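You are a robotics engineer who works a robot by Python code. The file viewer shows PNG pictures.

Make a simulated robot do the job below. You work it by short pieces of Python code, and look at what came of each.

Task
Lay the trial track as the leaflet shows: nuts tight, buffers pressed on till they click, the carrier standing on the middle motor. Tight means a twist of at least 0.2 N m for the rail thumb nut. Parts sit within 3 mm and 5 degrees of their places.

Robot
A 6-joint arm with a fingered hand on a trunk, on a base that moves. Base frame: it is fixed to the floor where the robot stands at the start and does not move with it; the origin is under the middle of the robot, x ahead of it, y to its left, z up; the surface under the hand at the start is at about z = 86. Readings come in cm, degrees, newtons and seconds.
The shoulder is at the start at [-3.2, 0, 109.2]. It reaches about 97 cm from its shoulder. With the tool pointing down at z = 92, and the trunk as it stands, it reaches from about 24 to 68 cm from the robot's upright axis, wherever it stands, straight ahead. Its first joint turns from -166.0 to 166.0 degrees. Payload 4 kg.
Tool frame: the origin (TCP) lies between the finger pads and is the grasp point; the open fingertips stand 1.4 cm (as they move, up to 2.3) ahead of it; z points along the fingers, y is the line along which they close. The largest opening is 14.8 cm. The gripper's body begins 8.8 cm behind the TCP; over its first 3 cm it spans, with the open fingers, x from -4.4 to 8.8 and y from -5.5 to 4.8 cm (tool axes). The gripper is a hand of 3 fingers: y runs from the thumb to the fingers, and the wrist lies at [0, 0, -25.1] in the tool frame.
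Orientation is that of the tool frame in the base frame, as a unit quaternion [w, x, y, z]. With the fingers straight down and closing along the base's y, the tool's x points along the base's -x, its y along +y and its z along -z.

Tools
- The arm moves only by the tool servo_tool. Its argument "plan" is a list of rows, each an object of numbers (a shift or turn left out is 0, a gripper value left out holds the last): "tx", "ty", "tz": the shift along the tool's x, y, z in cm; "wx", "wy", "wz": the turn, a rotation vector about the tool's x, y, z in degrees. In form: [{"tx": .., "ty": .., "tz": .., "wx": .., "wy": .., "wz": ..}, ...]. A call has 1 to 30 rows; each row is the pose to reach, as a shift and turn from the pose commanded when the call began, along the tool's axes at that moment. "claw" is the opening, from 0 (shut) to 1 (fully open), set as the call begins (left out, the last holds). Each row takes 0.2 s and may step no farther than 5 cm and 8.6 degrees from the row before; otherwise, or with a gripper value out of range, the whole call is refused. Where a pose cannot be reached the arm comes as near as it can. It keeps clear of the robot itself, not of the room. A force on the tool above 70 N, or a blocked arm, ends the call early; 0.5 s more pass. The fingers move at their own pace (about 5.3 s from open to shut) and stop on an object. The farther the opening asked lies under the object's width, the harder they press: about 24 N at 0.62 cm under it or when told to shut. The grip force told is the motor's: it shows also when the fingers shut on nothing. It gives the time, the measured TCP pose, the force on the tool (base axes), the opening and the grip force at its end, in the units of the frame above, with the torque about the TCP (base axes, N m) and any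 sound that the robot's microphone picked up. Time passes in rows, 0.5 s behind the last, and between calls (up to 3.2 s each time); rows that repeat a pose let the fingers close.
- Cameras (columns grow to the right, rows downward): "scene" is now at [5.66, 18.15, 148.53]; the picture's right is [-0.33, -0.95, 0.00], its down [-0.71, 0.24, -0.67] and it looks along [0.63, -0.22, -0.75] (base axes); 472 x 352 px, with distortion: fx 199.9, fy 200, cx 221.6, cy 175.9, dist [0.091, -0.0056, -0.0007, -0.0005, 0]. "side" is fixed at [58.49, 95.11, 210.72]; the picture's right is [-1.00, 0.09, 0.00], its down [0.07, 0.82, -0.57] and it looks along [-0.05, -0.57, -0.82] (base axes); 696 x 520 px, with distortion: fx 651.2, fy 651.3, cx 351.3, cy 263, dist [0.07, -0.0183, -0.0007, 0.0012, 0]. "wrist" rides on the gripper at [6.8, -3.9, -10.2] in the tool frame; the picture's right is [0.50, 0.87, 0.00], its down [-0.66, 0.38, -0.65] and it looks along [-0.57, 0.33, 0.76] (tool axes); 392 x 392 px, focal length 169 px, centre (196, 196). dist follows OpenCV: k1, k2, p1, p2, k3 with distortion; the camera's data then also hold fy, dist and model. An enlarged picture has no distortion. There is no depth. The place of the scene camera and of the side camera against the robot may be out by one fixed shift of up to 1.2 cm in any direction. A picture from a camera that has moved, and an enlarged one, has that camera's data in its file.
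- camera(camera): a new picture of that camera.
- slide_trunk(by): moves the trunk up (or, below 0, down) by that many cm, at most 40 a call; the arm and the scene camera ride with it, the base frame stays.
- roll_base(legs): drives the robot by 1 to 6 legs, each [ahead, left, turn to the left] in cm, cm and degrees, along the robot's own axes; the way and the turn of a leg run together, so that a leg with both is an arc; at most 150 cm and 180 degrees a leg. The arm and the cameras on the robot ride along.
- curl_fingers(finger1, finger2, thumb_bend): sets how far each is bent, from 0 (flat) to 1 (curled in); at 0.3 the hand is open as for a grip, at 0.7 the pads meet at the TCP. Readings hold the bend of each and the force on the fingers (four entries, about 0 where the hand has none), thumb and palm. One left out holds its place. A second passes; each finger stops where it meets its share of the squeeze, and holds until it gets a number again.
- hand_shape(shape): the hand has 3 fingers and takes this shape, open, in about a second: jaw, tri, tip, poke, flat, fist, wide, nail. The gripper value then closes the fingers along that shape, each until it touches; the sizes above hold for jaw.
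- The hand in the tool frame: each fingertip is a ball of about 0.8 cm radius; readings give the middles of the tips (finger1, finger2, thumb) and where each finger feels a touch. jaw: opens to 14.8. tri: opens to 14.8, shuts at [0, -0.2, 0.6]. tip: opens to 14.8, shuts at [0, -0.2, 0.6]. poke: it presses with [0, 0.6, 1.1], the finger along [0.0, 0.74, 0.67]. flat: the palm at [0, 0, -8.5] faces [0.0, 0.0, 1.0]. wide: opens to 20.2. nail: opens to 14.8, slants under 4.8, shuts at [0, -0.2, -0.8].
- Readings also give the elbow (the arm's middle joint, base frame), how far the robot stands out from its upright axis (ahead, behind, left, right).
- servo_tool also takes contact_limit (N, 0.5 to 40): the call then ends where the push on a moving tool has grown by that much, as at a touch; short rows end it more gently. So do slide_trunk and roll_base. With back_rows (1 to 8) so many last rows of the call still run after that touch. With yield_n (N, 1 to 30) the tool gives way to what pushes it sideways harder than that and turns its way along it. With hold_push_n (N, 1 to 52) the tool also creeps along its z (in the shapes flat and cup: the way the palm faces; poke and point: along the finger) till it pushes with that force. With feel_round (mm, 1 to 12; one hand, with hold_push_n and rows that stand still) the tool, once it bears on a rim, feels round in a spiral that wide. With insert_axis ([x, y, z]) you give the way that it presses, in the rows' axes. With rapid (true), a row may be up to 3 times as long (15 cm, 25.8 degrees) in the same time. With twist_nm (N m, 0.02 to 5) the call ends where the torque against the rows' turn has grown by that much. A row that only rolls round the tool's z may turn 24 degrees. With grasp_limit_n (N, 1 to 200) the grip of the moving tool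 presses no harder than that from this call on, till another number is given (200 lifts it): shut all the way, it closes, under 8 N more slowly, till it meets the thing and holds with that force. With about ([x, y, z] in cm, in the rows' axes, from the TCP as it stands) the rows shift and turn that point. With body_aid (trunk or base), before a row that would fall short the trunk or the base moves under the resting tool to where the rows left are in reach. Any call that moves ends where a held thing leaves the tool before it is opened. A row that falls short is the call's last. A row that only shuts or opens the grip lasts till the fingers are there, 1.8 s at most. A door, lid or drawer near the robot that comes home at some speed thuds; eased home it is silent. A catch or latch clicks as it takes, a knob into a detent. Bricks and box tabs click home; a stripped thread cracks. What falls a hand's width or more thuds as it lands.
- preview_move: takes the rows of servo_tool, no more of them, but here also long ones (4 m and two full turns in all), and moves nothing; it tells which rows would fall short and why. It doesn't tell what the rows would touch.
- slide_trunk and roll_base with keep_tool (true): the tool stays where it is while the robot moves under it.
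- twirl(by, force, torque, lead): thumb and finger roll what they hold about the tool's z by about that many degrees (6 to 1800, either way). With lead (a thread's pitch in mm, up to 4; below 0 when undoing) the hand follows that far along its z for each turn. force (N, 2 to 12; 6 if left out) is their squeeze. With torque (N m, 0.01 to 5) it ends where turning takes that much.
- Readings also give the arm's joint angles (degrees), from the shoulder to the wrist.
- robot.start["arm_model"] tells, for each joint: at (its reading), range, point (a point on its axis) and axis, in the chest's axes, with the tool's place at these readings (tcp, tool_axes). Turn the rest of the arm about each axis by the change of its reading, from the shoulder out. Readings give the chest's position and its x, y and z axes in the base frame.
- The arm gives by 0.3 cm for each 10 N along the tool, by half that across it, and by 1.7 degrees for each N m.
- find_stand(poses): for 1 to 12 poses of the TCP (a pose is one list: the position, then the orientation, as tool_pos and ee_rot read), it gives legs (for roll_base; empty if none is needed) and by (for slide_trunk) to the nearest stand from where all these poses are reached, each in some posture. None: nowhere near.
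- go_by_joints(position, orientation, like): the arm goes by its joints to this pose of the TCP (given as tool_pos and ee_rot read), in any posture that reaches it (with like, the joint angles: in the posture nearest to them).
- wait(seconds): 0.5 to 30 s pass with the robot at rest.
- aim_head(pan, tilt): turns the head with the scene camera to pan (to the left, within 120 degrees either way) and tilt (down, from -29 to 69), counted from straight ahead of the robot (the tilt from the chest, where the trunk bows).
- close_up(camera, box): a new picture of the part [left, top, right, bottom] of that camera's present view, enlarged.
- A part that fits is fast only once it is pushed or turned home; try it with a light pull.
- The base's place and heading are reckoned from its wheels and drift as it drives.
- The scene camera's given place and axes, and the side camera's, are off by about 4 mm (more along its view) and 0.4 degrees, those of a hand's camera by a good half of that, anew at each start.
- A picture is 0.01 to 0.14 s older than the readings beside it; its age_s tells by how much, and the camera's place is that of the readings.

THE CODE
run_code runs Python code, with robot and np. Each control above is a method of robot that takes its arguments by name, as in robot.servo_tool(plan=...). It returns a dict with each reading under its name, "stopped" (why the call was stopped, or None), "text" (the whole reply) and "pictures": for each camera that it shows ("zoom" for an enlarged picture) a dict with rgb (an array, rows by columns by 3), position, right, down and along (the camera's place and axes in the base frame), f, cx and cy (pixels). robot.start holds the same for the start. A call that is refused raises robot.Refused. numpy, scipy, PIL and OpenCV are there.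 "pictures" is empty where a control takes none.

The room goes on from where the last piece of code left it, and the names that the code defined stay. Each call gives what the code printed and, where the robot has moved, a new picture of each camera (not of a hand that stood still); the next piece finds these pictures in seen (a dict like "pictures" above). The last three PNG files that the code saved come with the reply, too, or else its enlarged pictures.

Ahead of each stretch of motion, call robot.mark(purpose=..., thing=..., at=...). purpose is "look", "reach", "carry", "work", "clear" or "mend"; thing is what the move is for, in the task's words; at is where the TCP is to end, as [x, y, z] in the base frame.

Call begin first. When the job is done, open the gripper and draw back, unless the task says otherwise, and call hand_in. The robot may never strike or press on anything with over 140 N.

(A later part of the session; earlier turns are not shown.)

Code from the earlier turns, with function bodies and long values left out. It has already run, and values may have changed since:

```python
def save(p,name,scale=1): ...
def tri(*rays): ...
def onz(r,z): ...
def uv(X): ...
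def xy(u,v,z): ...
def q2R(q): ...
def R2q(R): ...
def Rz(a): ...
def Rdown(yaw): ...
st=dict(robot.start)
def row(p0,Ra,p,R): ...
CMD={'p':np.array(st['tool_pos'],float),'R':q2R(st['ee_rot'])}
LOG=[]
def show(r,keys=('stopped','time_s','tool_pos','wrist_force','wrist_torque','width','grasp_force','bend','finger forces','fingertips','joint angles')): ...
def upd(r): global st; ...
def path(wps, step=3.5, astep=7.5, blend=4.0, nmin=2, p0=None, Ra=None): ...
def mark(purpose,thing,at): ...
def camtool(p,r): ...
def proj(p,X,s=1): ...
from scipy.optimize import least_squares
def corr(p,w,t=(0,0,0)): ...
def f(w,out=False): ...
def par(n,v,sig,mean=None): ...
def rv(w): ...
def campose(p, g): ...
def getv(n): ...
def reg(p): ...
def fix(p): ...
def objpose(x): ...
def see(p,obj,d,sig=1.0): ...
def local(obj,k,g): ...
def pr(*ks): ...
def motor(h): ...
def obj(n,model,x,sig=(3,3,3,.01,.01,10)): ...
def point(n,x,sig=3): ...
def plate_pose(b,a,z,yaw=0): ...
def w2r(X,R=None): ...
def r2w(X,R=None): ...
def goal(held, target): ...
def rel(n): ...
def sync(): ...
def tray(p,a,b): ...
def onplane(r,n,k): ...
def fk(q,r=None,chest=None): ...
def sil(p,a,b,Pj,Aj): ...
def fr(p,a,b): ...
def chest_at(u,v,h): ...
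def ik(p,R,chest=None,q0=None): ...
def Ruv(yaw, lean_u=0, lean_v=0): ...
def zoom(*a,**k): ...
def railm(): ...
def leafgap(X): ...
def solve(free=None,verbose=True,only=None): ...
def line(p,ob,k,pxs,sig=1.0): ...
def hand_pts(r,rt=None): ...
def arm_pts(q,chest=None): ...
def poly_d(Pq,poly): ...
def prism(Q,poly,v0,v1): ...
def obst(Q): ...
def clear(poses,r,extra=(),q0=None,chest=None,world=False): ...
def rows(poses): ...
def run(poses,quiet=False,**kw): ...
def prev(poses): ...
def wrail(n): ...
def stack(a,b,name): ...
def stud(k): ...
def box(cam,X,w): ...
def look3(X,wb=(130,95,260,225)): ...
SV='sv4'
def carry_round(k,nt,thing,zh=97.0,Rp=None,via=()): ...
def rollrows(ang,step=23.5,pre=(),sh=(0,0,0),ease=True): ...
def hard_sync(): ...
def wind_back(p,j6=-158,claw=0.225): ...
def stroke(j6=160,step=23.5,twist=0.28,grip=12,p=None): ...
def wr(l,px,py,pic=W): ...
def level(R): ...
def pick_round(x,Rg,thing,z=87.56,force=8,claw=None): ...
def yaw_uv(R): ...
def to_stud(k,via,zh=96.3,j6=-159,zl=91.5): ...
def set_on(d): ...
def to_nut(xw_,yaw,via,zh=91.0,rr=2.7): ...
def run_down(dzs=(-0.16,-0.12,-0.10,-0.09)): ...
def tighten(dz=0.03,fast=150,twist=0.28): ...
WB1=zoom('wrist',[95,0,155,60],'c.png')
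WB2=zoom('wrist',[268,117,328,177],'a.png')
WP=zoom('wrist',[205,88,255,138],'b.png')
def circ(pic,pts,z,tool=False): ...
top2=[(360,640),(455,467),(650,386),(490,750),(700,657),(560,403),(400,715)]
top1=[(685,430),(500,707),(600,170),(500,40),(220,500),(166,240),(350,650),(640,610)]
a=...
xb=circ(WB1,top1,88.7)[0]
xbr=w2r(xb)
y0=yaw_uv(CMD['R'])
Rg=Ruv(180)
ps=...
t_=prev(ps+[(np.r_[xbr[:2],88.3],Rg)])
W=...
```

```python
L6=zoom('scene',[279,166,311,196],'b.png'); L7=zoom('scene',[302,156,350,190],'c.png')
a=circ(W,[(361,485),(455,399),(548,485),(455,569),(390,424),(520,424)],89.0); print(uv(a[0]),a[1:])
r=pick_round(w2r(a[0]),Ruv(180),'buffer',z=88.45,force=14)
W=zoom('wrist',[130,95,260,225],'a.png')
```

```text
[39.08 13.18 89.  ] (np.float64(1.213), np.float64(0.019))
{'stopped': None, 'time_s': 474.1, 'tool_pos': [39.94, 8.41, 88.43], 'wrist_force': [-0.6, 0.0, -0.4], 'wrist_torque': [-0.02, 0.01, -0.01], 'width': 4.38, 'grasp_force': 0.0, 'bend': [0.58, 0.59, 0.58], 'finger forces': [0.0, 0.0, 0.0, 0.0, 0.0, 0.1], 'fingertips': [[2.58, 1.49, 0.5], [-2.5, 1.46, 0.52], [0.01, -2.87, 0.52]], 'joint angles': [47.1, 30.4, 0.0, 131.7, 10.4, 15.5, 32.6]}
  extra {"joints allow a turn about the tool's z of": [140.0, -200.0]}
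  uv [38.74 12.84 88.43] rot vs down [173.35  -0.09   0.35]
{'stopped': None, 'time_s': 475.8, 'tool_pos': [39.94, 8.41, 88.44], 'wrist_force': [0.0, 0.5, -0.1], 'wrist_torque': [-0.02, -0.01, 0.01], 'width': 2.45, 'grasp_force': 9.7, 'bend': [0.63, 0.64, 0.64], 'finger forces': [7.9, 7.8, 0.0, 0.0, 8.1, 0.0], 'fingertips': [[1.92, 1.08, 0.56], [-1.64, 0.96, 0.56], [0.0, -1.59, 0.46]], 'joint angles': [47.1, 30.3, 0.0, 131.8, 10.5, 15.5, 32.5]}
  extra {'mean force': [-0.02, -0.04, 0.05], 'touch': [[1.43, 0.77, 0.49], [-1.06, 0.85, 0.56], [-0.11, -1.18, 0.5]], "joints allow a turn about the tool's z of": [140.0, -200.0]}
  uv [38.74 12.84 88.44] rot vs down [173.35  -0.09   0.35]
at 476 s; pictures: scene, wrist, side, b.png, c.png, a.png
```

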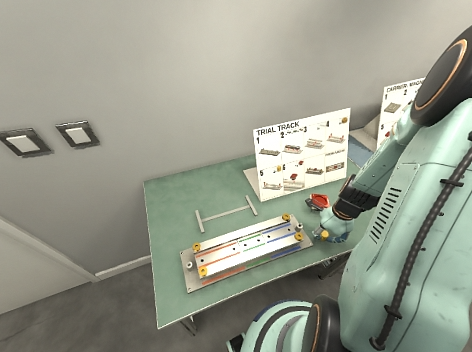

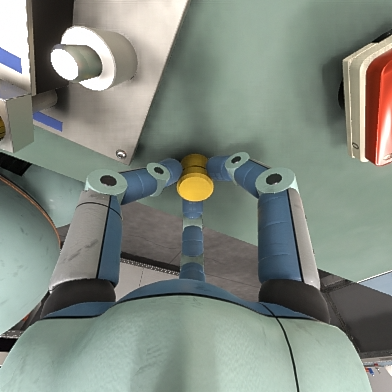

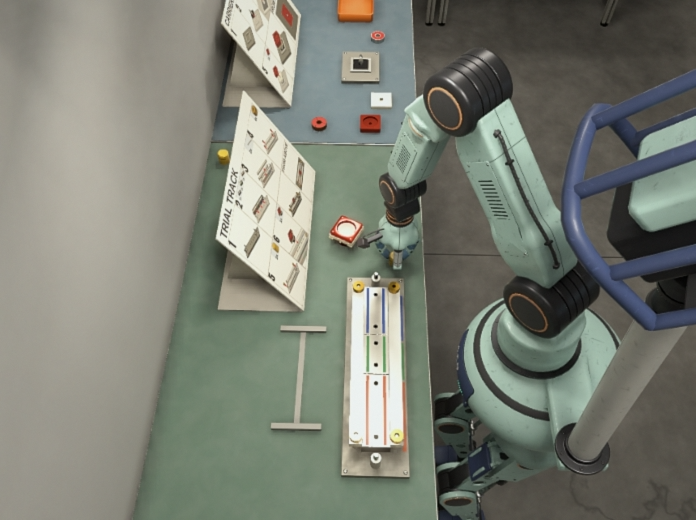

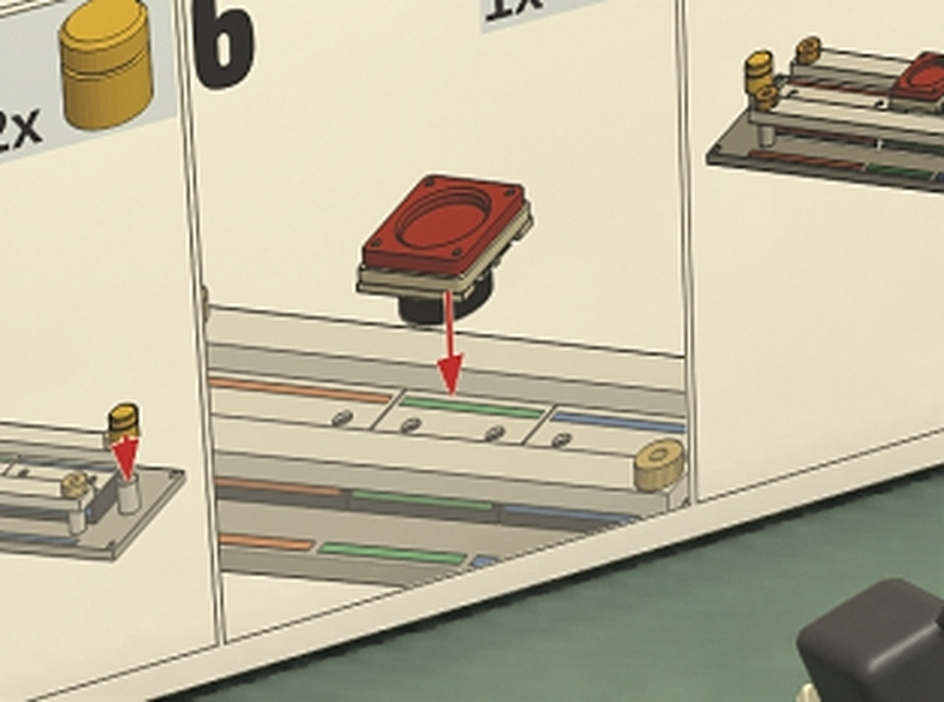

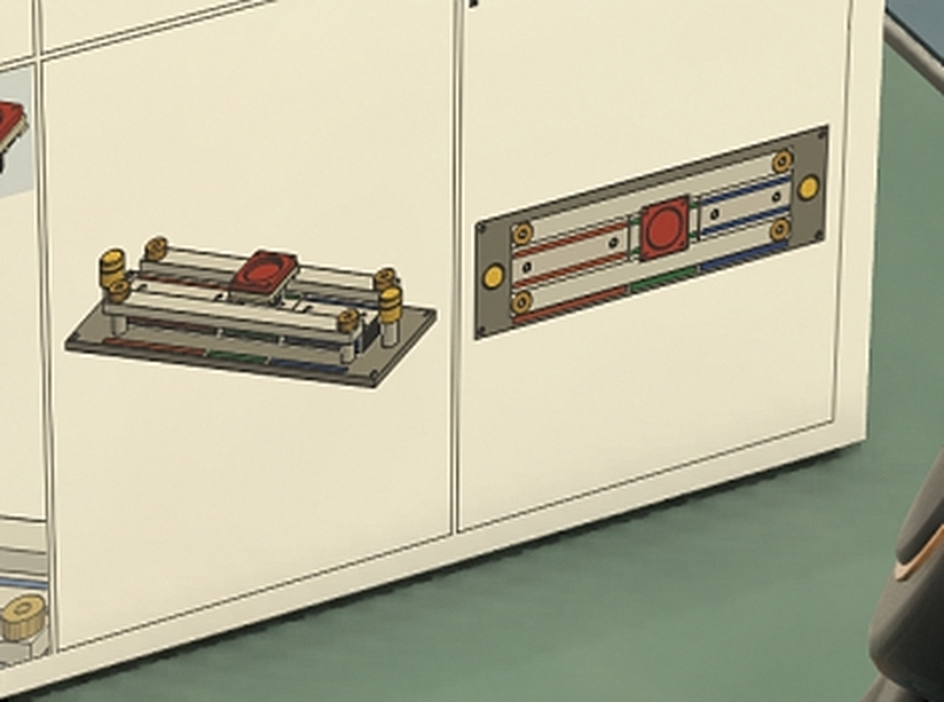

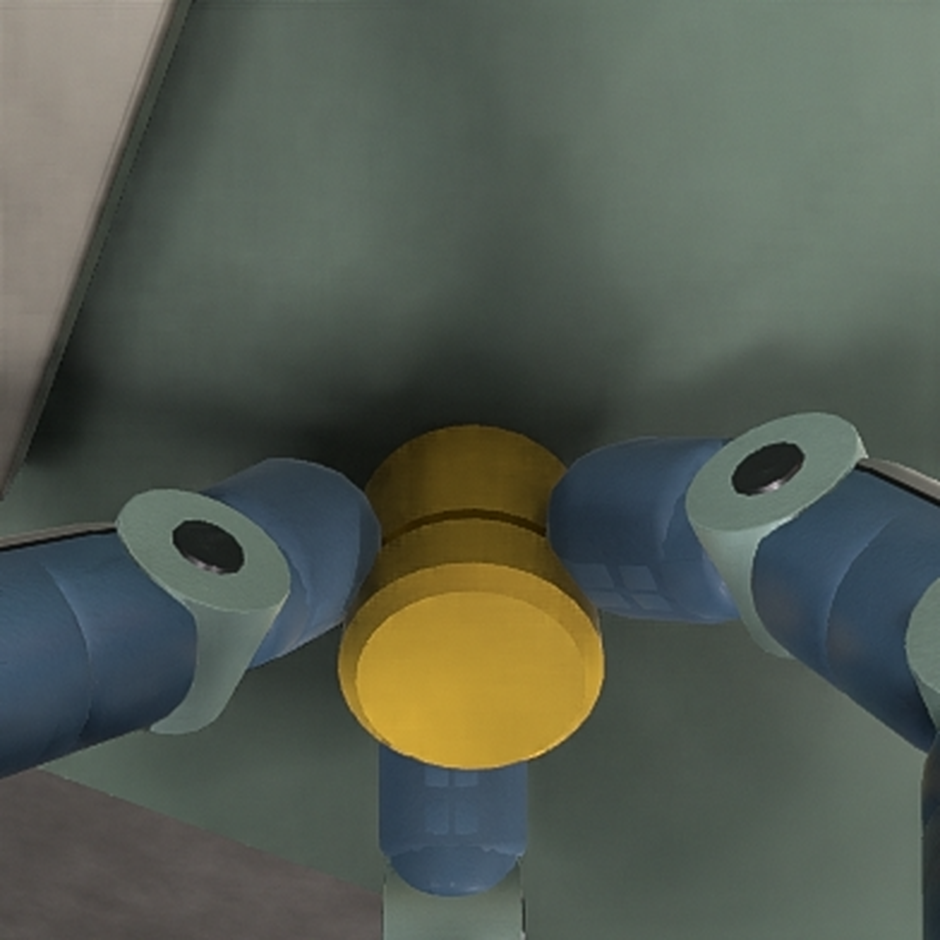

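```python
bt=circ(W,[(356,680),(471,591),(588,680),(471,768),(395,614),(548,614)],-0.55,tool=True); print(bt)
print(circ(W,[(472,424),(400,450),(545,450),(372,485),(565,475)],2.45,tool=True))
s_=w2r(xy(43.57,20.3,92.15)); Rp=Ruv(180); po=s_-Rp@np.r_[bt[0][:2],0]; po[2]=97.9
ps=path([(np.r_[CMD['p'][:2],96.8],Rp),(po,Rp)],step=2.8,blend=3.0)
t_=prev(ps); print(t_)
mark('carry','buffer',np.r_[po[:2],93.0]); r=run(ps,claw=0.0,grasp_limit_n=23); sync()
W,S,C=look3(stud('bR'))
```

```text
(array([ 0.09,  0.29, -0.55]), np.float64(1.201), np.float64(0.019))
(array([0.24, 0.19, 2.45]), np.float64(1.288), np.float64(0.011))
every row is in reach
{'stopped': None, 'time_s': 478.1, 'tool_pos': [45.23, 15.26, 97.75], 'wrist_force': [-0.2, 0.7, -0.1], 'wrist_torque': [-0.02, 0.0, 0.01], 'width': 2.42, 'grasp_force': 16.5, 'bend': [0.63, 0.65, 0.64], 'finger forces': [13.2, 12.8, 0.0, 0.1, 13.2, 0.1], 'fingertips': [[1.85, 0.95, 0.5], [-1.6, 0.9, 0.52], [0.0, -1.59, 0.46]], 'joint angles': [34.0, 13.7, 0.0, 133.6, 4.2, 29.5, 52.1]}
  extra {'touch': [[1.43, 0.79, 0.48], [-1.12, 0.82, 0.51], [-0.03, -1.25, 0.47]], "joints allow a turn about the tool's z of": [120.0, -220.0]}
  uv [43.23 20.24 97.75] rot vs down [173.35  -0.09   0.35]
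at 478 s; pictures: scene, wrist, side, a.png, b.png, c.png
```

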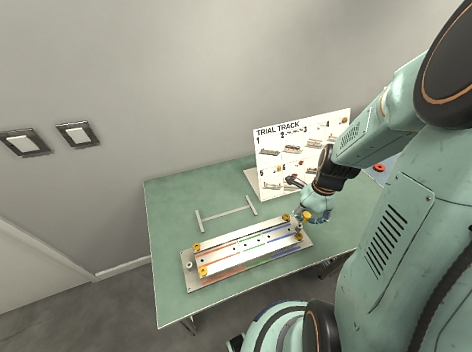

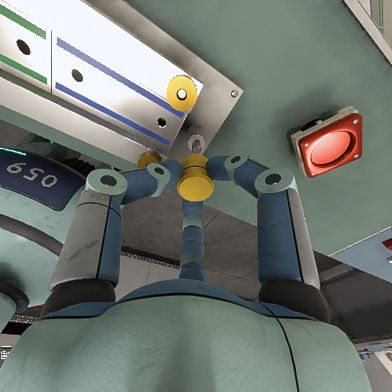

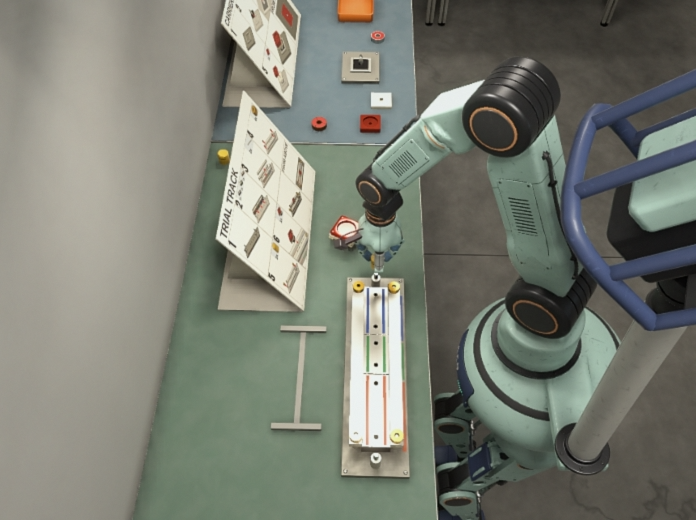

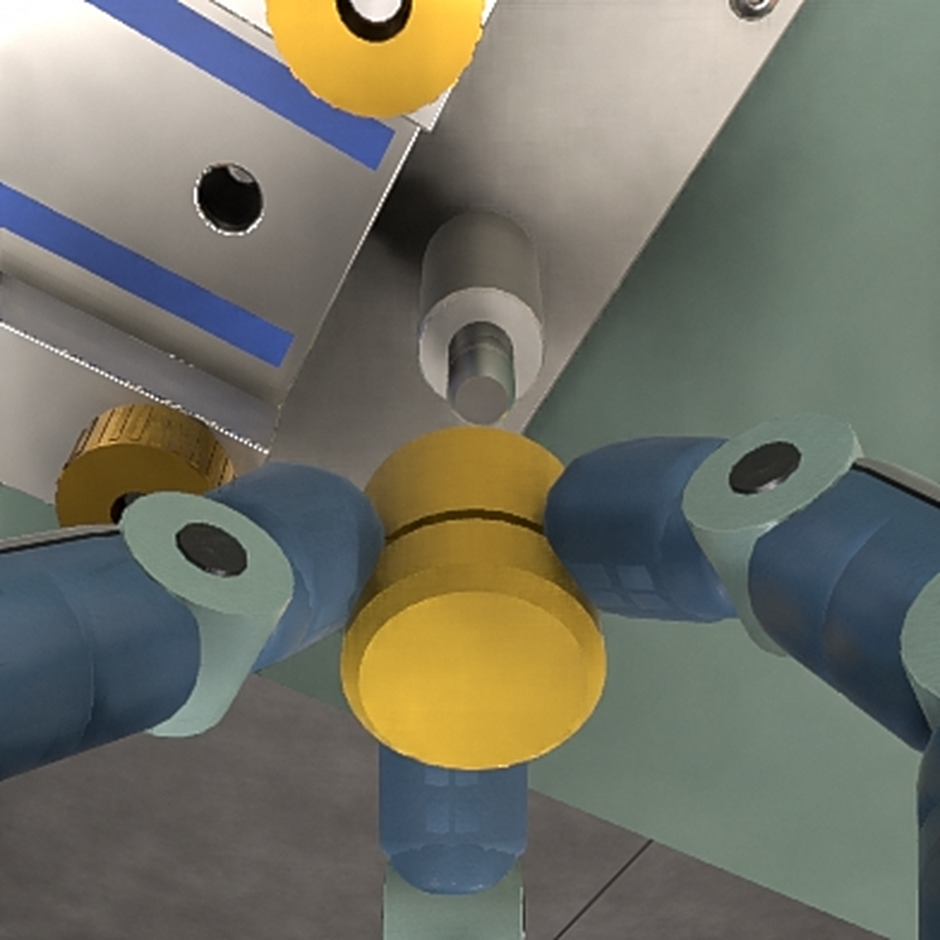

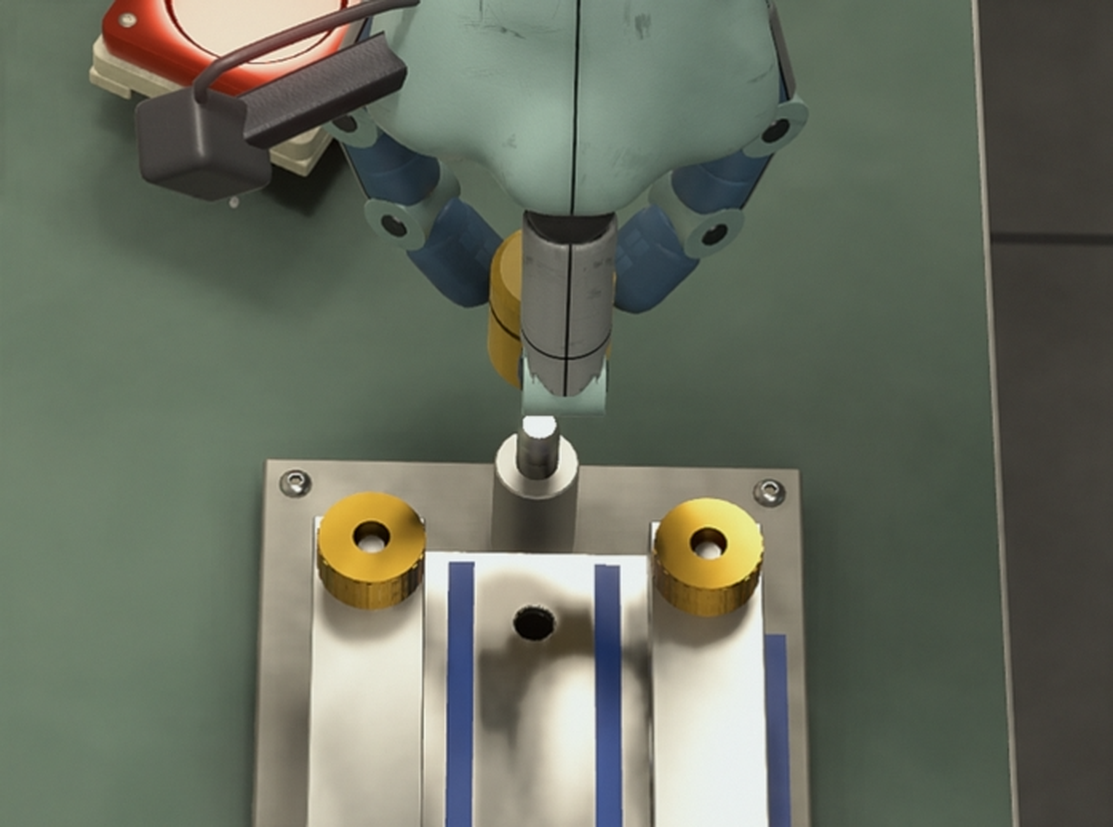

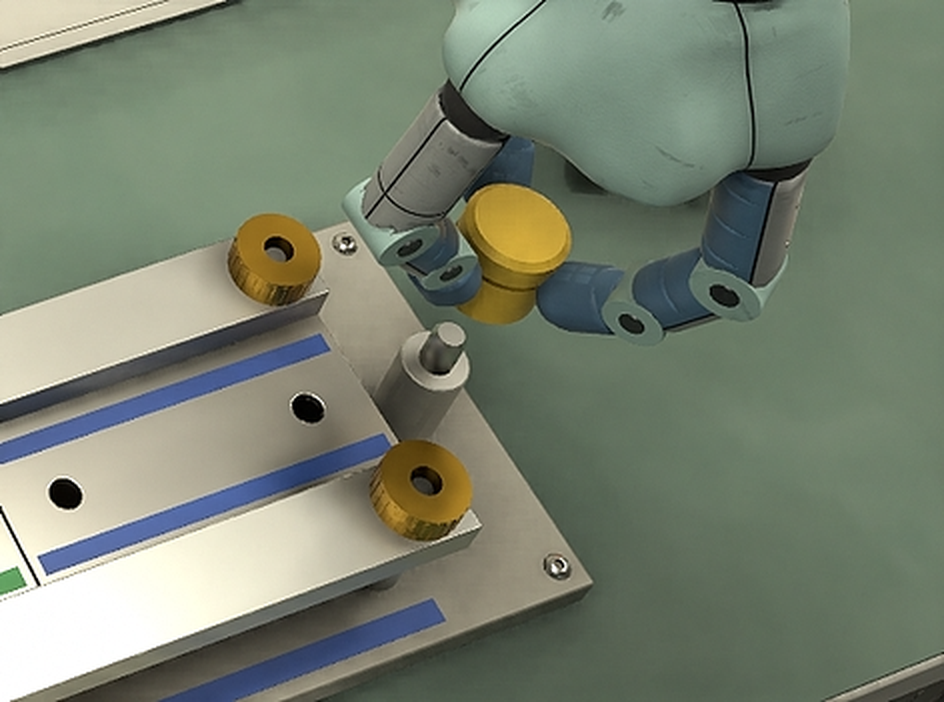

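```python
WC1=zoom('wrist',[282,100,372,190],'c.png')
bt=circ(W,[(359,680),(473,591),(590,680),(473,768),(397,614),(550,614)],-0.55,tool=True)
Rn=q2R(st['ee_rot']); nw=np.array(st['tool_pos'])+Rn@np.r_[bt[0][:2],2.45]
sx=w2r(onz(fr(W,481,399),92.15)); dd=sx-nw; print(bt,'wrist',dd)
d2=w2r(onz(fr(C,450.5,334),92.15))-w2r(onz(fr(C,518.5,223.5),nw[2]+3)); print('scene',d2)
d_=0.7*dd+0.3*d2
if np.linalg.norm(d_[:2])<0.6:
    p=CMD['p']+np.r_[d_[:2],0]; Rc=level(CMD['R'])
    ps=path([(np.r_[p[:2],96.0],Rc),(np.r_[p[:2],95.0],Rc)],step=1.2,blend=0.5)[:-1]+[(np.r_[p[:2],z],Rc) for z in np.arange(94.9,92.7,-0.18)]
    r=run(ps,contact_limit=5)
    Wz=zoom('wrist',[130,95,260,225],'a.png'); Cz=zoom('scene',box('scene',w2r(stud('bR')),50),'b.png')
```

```text
(array([ 0.1 ,  0.31, -0.55]), np.float64(1.199), np.float64(0.017)) wrist [ 0.26  0.01 -3.15]
scene [ 0.03  0.07 -6.15]
{'stopped': "stopped in row 17: the force on the tool changed by as much as was asked; the commanded pose now lies on the row's line, as far along as the tool got", 'time_s': 482.8, 'tool_pos': [45.39, 15.22, 92.76], 'wrist_force': [-3.9, -2.5, 1.5], 'wrist_torque': [-0.02, 0.01, 0.02], 'width': 2.41, 'grasp_force': 22.5, 'bend': [0.64, 0.65, 0.65], 'finger forces': [20.7, 22.2, 0.0, 0.0, 18.6, 0.0], 'fingertips': [[1.85, 0.95, 0.5], [-1.56, 0.94, 0.53], [0.02, -1.67, 0.47]], 'joint angles': [33.6, 21.3, 0.0, 134.7, 6.2, 20.4, 49.8]}
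  extra {'touch': [[1.42, 0.82, 0.5], [-1.09, 0.8, 0.43], [-0.03, -1.13, 0.41]], "joints allow a turn about the tool's z of": [120.0, -220.0], 'heard': 'snap', 'stopped in row 17': "the force on the tool changed by as much as was asked; the commanded pose now lies on the row's line, as far along as the tool got"}
  uv [43.39 20.22 92.76] rot vs down [174.04  -0.23   0.01]
at 483 s; pictures: scene, wrist, side, c.png, a.png, b.png
```

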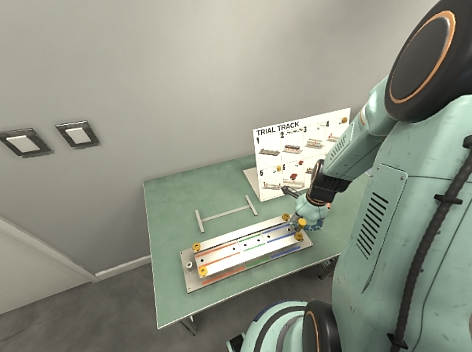

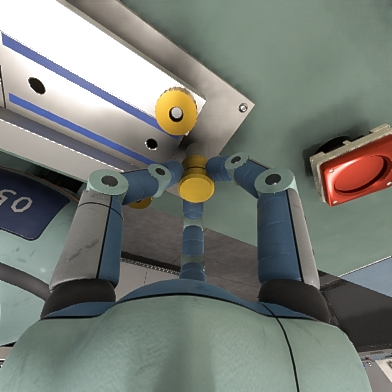

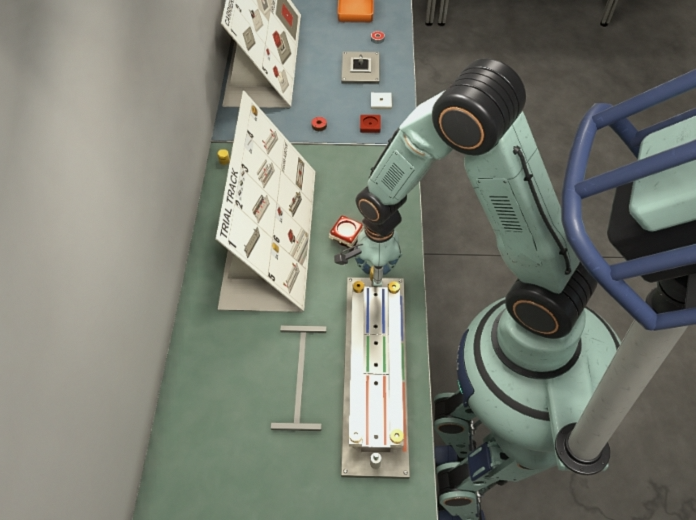

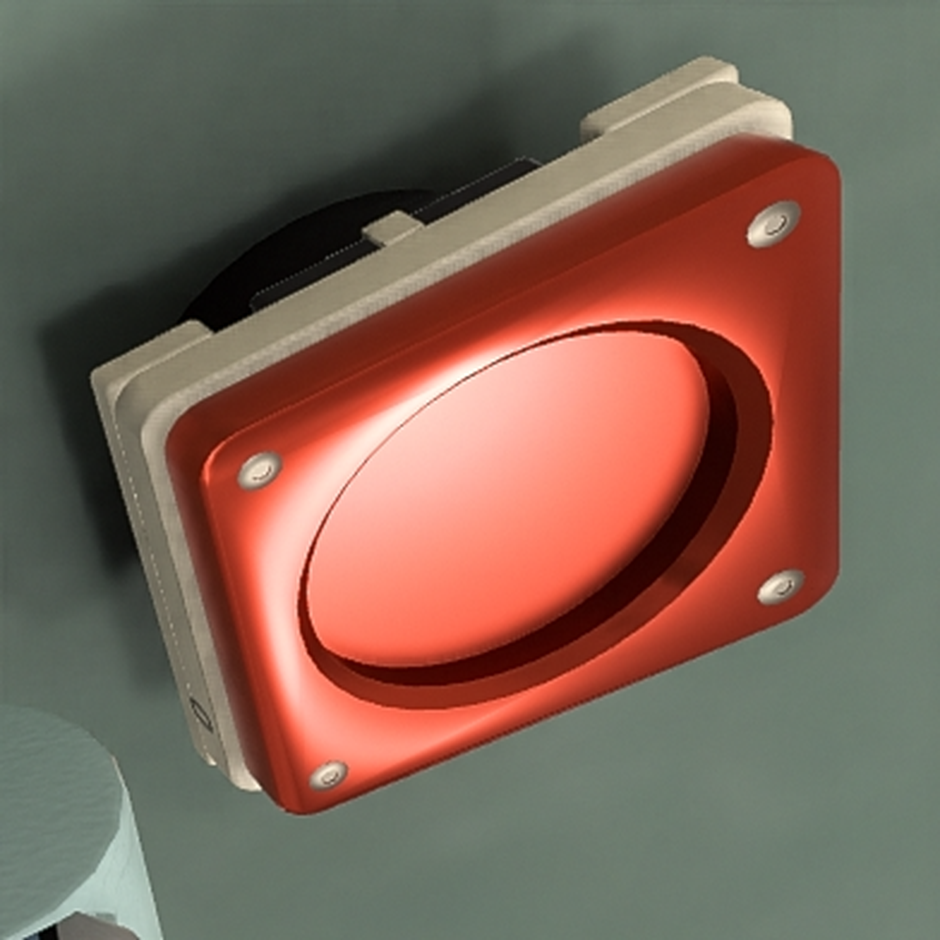

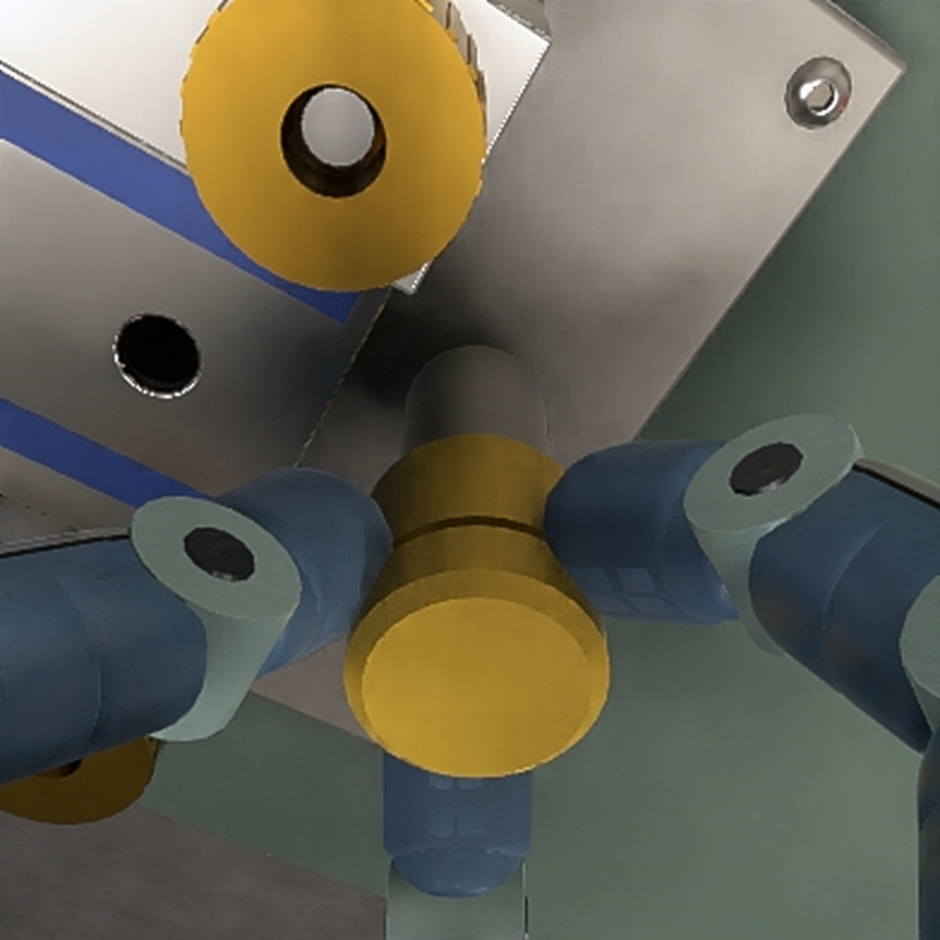

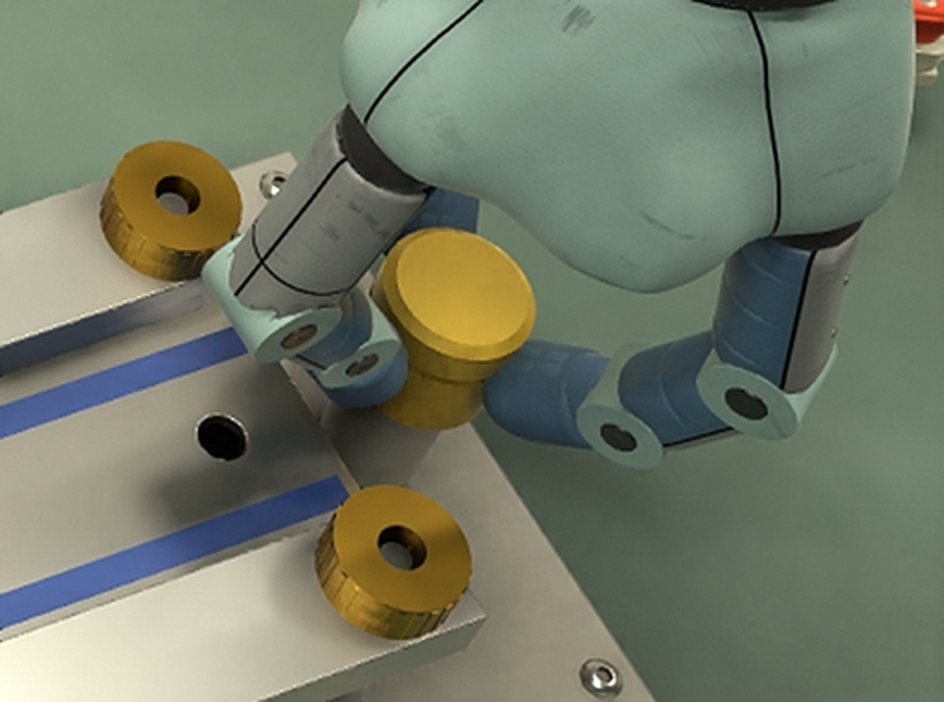

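```python
p=CMD['p'].copy(); Rc=CMD['R']
mark('work','buffer',p)
r=run([(p+[0,0,-dz],Rc) for dz in (0.15,0.3,0.45)],contact_limit=14)
Cz1=zoom('scene',box('scene',w2r(stud('bR')),50),'a.png')
p1=CMD['p'].copy()
r=run([(p1+(p+[0,0,0.2]-p1)*f_,Rc) for f_ in (0.4,0.75,1.0)])
Cz2=zoom('scene',box('scene',w2r(stud('bR')),50),'b.png')
```

```text
{'stopped': None, 'time_s': 483.7, 'tool_pos': [45.28, 15.32, 92.65], 'wrist_force': [-0.4, -1.3, 9.8], 'wrist_torque': [-0.04, -0.04, 0.0], 'width': 2.44, 'grasp_force': 23.0, 'bend': [0.64, 0.65, 0.65], 'finger forces': [21.9, 21.2, 0.1, 0.0, 19.5, 0.0], 'fingertips': [[1.75, 0.94, 0.37], [-1.56, 0.94, 0.53], [0.02, -1.67, 0.47]], 'joint angles': [33.6, 21.6, 0.0, 134.8, 6.1, 20.0, 49.9]}
  extra {'touch': [[1.45, 0.82, 0.37], [-1.14, 0.89, 0.35], [0.05, -1.07, 0.34]], "joints allow a turn about the tool's z of": [120.0, -220.0]}
  uv [43.27 20.31 92.65] rot vs down [174.04  -0.34   0.02]
{'stopped': None, 'time_s': 484.5, 'tool_pos': [45.36, 15.31, 92.82], 'wrist_force': [-0.9, -3.7, -3.7], 'wrist_torque': [-0.02, 0.0, -0.01], 'width': 2.4, 'grasp_force': 22.6, 'bend': [0.64, 0.65, 0.65], 'finger forces': [22.0, 22.4, 0.0, 0.0, 18.4, 0.0], 'fingertips': [[1.92, 0.99, 0.47], [-1.56, 0.94, 0.53], [0.02, -1.67, 0.47]], 'joint angles': [33.5, 21.2, 0.0, 134.8, 6.2, 20.4, 49.9]}
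  extra {'touch': [[1.38, 0.74, 0.52], [-1.16, 0.89, 0.47], [0.07, -1.06, 0.55]], "joints allow a turn about the tool's z of": [120.0, -220.0]}
  uv [43.35 20.31 92.82] rot vs down [174.04  -0.23   0.01]
at 484 s; pictures: scene, wrist, side, a.png, b.png
```

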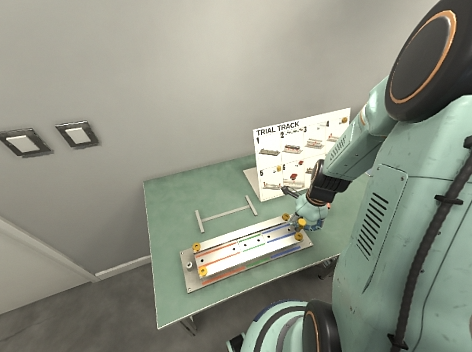

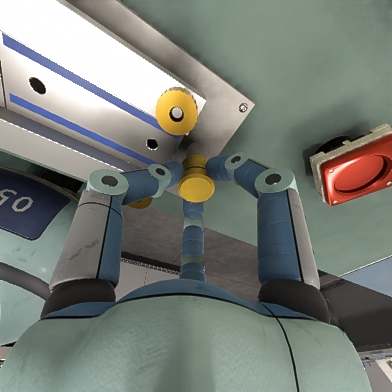

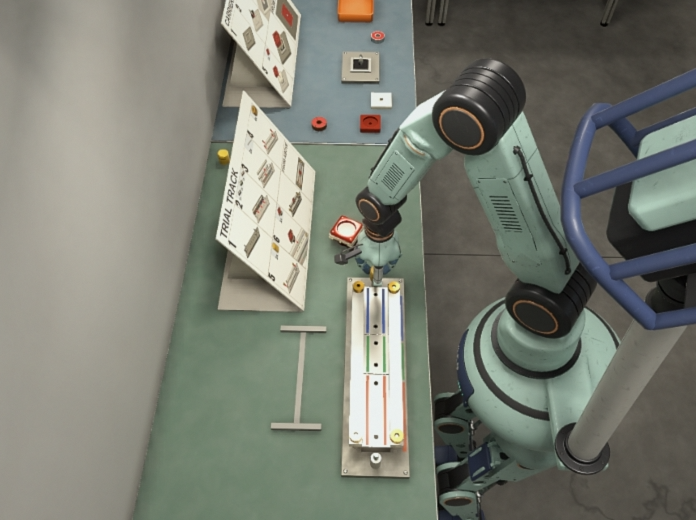

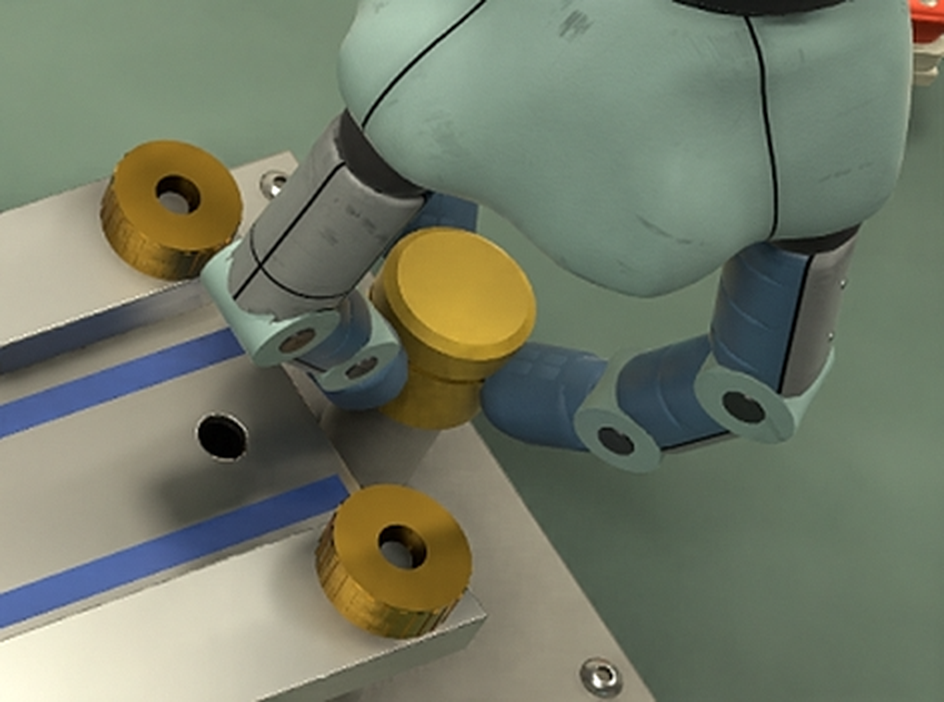

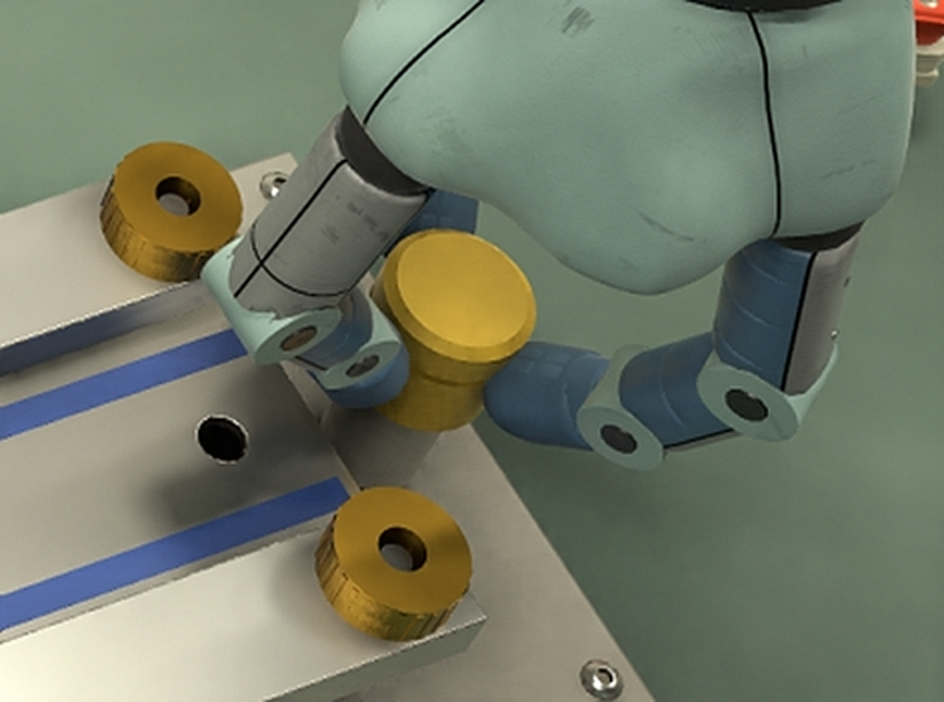

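```python
B1=zoom('side',[380,230,696,520],'a.png'); B2=zoom('side',[380,0,600,200],'b.png'); B3=zoom('scene',[200,215,390,352],'c.png')
print(robot.start['stands out'], st['stands out'], robot.start['tool_pos'])
for l in LOG: 
    if l.get('robot x, y, heading')!=globals().get('_last'): _last=l.get('robot x, y, heading'); print(l['time_s'],_last,l['stands out'],l['tool_pos'])
```

```text
[49.5, 29.5, 35.4, 26.0] [37.6, 26.0, 35.4, 26.0] [41.21, -11.2, 114.26]
2.2 [-0.08, 0.19, 0.1] [51.7, 29.5, 35.4, 26.0] [43.69, -6.41, 95.19]
43.0 [-0.11, 0.19, 0.1] [52.7, 26.0, 42.1, 26.0] [45.08, 33.96, 99.16]
45.1 [18.63, 5.35, -6.3] [52.8, 26.0, 42.1, 26.0] [67.37, 33.22, 99.2]
47.9 [18.65, 5.35, -6.3] [64.5, 26.0, 41.1, 26.0] [79.44, 33.38, 91.06]
101.6 [18.65, 5.36, -6.3] [70.4, 26.0, 35.5, 26.0] [83.28, -6.1, 87.57]
102.5 [18.65, 5.35, -6.3] [70.5, 26.0, 35.4, 26.0] [83.37, -6.08, 87.73]
123.3 [18.65, 5.36, -6.3] [28.6, 26.0, 43.0, 26.0] [45.08, 35.28, 95.7]
124.6 [18.65, 5.35, -6.3] [29.8, 26.0, 42.6, 26.0] [45.21, 34.99, 94.33]
142.2 [19.96, 38.06, -7.1] [43.7, 26.0, 35.5, 26.0] [58.1, 33.51, 96.58]
143.1 [19.96, 38.05, -7.1] [44.1, 26.0, 35.4, 26.0] [58.07, 33.48, 96.58]
251.1 [19.95, 38.05, -7.1] [37.9, 26.0, 35.5, 26.0] [53.86, 51.24, 93.18]
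252.5 [19.96, 38.05, -7.1] [37.9, 26.0, 35.4, 26.0] [53.31, 50.95, 93.28]
268.3 [19.96, 38.06, -7.1] [42.9, 26.0, 35.4, 26.0] [53.56, 51.11, 93.75]
271.2 [19.96, 38.05, -7.1] [41.4, 26.0, 35.4, 26.0] [53.56, 51.11, 93.13]
276.3 [19.95, 38.05, -7.1] [43.0, 26.0, 35.4, 26.0] [53.64, 51.19, 93.02]
282.6 [19.96, 38.05, -7.1] [58.6, 26.0, 35.4, 26.0] [70.31, 24.29, 91.0]
323.9 [19.94, 38.04, -7.1] [38.3, 26.0, 35.1, 26.4] [49.25, 17.7, 93.06]
329.6 [19.96, 38.05, -7.1] [38.1, 26.0, 35.4, 26.1] [49.55, 18.14, 93.15]
340.8 [19.96, 38.06, -7.1] [42.5, 26.0, 35.4, 26.0] [49.64, 18.02, 93.14]
346.3 [19.96, 38.05, -7.1] [67.8, 26.0, 35.4, 26.0] [79.54, 24.45, 90.94]
408.1 [19.96, 38.06, -7.1] [30.3, 26.0, 35.4, 26.0] [45.89, 52.13, 93.04]
414.4 [19.96, 38.05, -7.1] [71.0, 26.0, 35.4, 26.0] [84.44, 22.62, 90.91]
468.6 [19.95, 38.05, -7.1] [35.5, 26.0, 35.4, 26.0] [42.14, 18.92, 93.12]
471.9 [19.96, 38.05, -7.1] [33.1, 26.0, 35.4, 32.7] [39.94, 8.48, 92.35]
at 484 s; pictures: a.png, b.png, c.png
```

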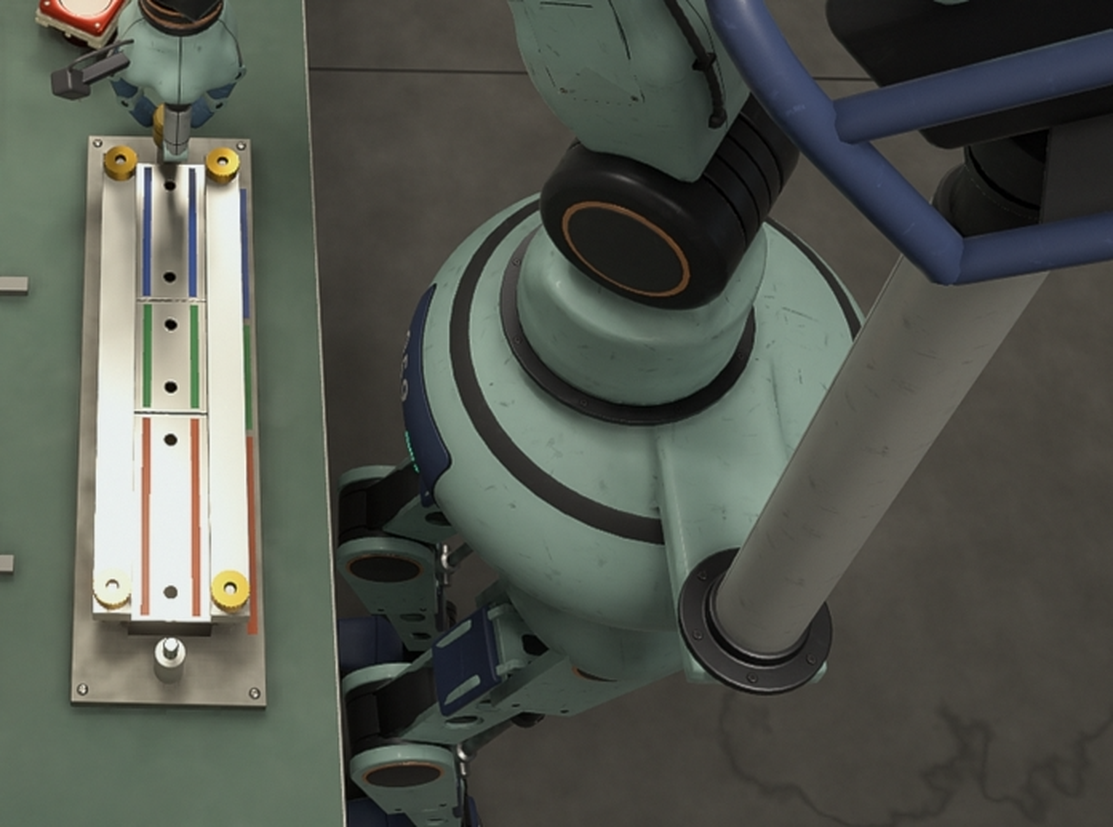

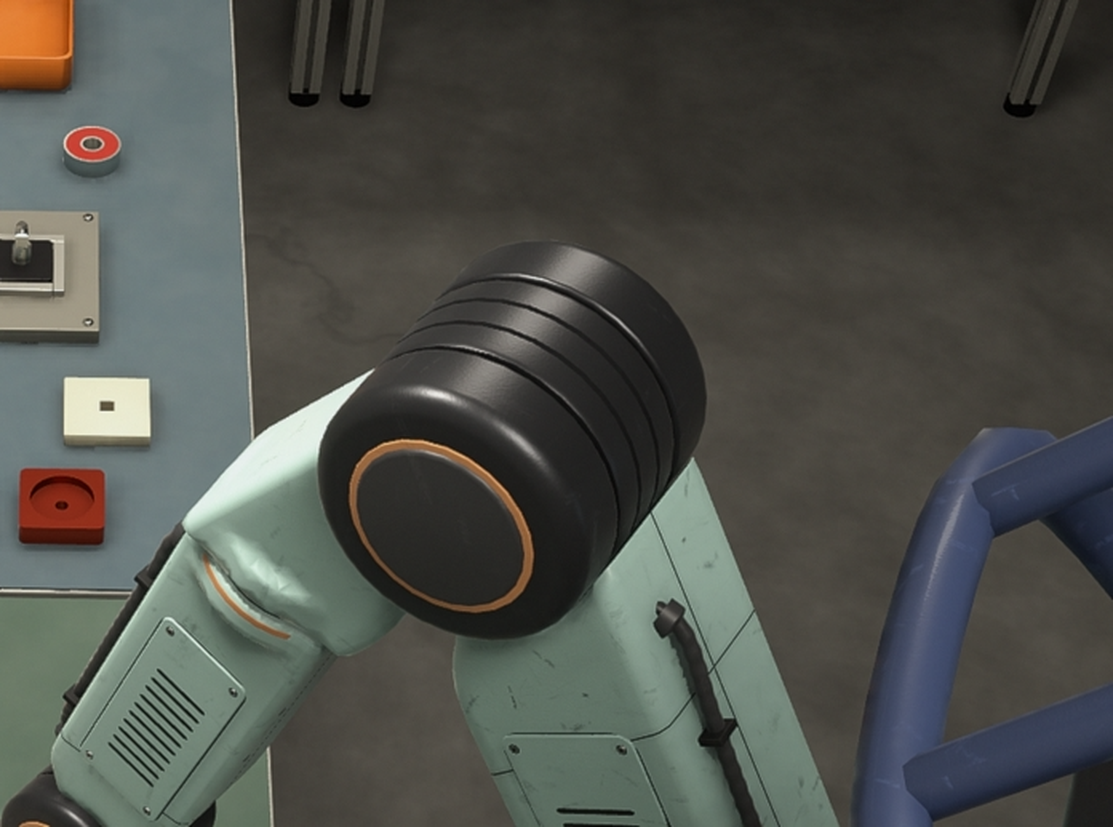

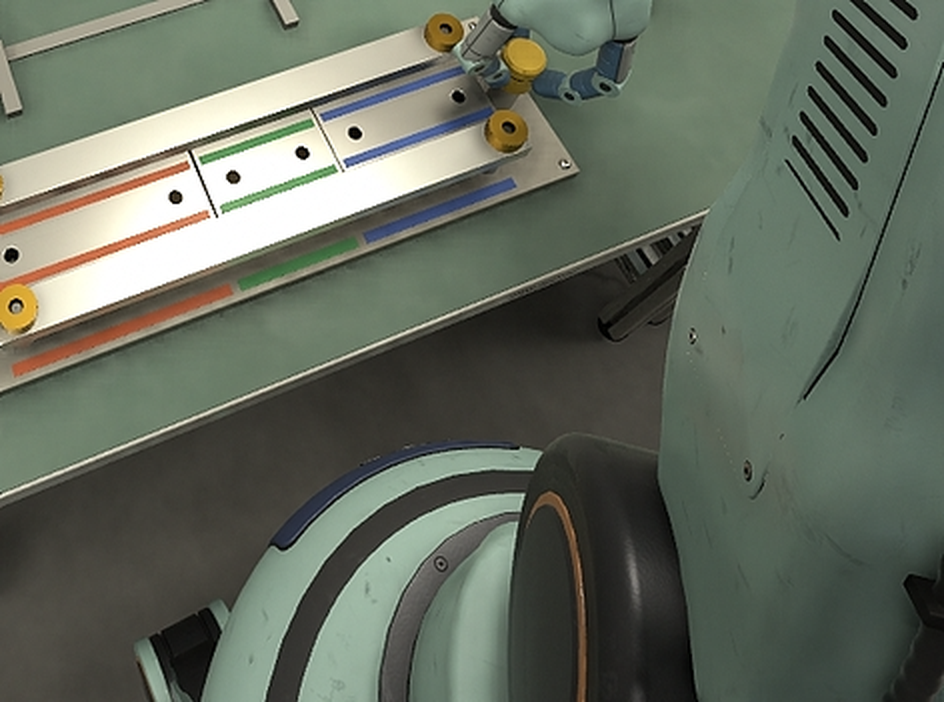

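```python
B3=zoom('scene',[305,250,355,290],'a.png'); B3['view']=SV
B4=zoom('side',[195,80,295,180],'b.png')
B5=zoom('scene',[320,100,390,190],'c.png'); B5['view']=SV
```

```text
at 484 s; pictures: a.png, b.png, c.png
```

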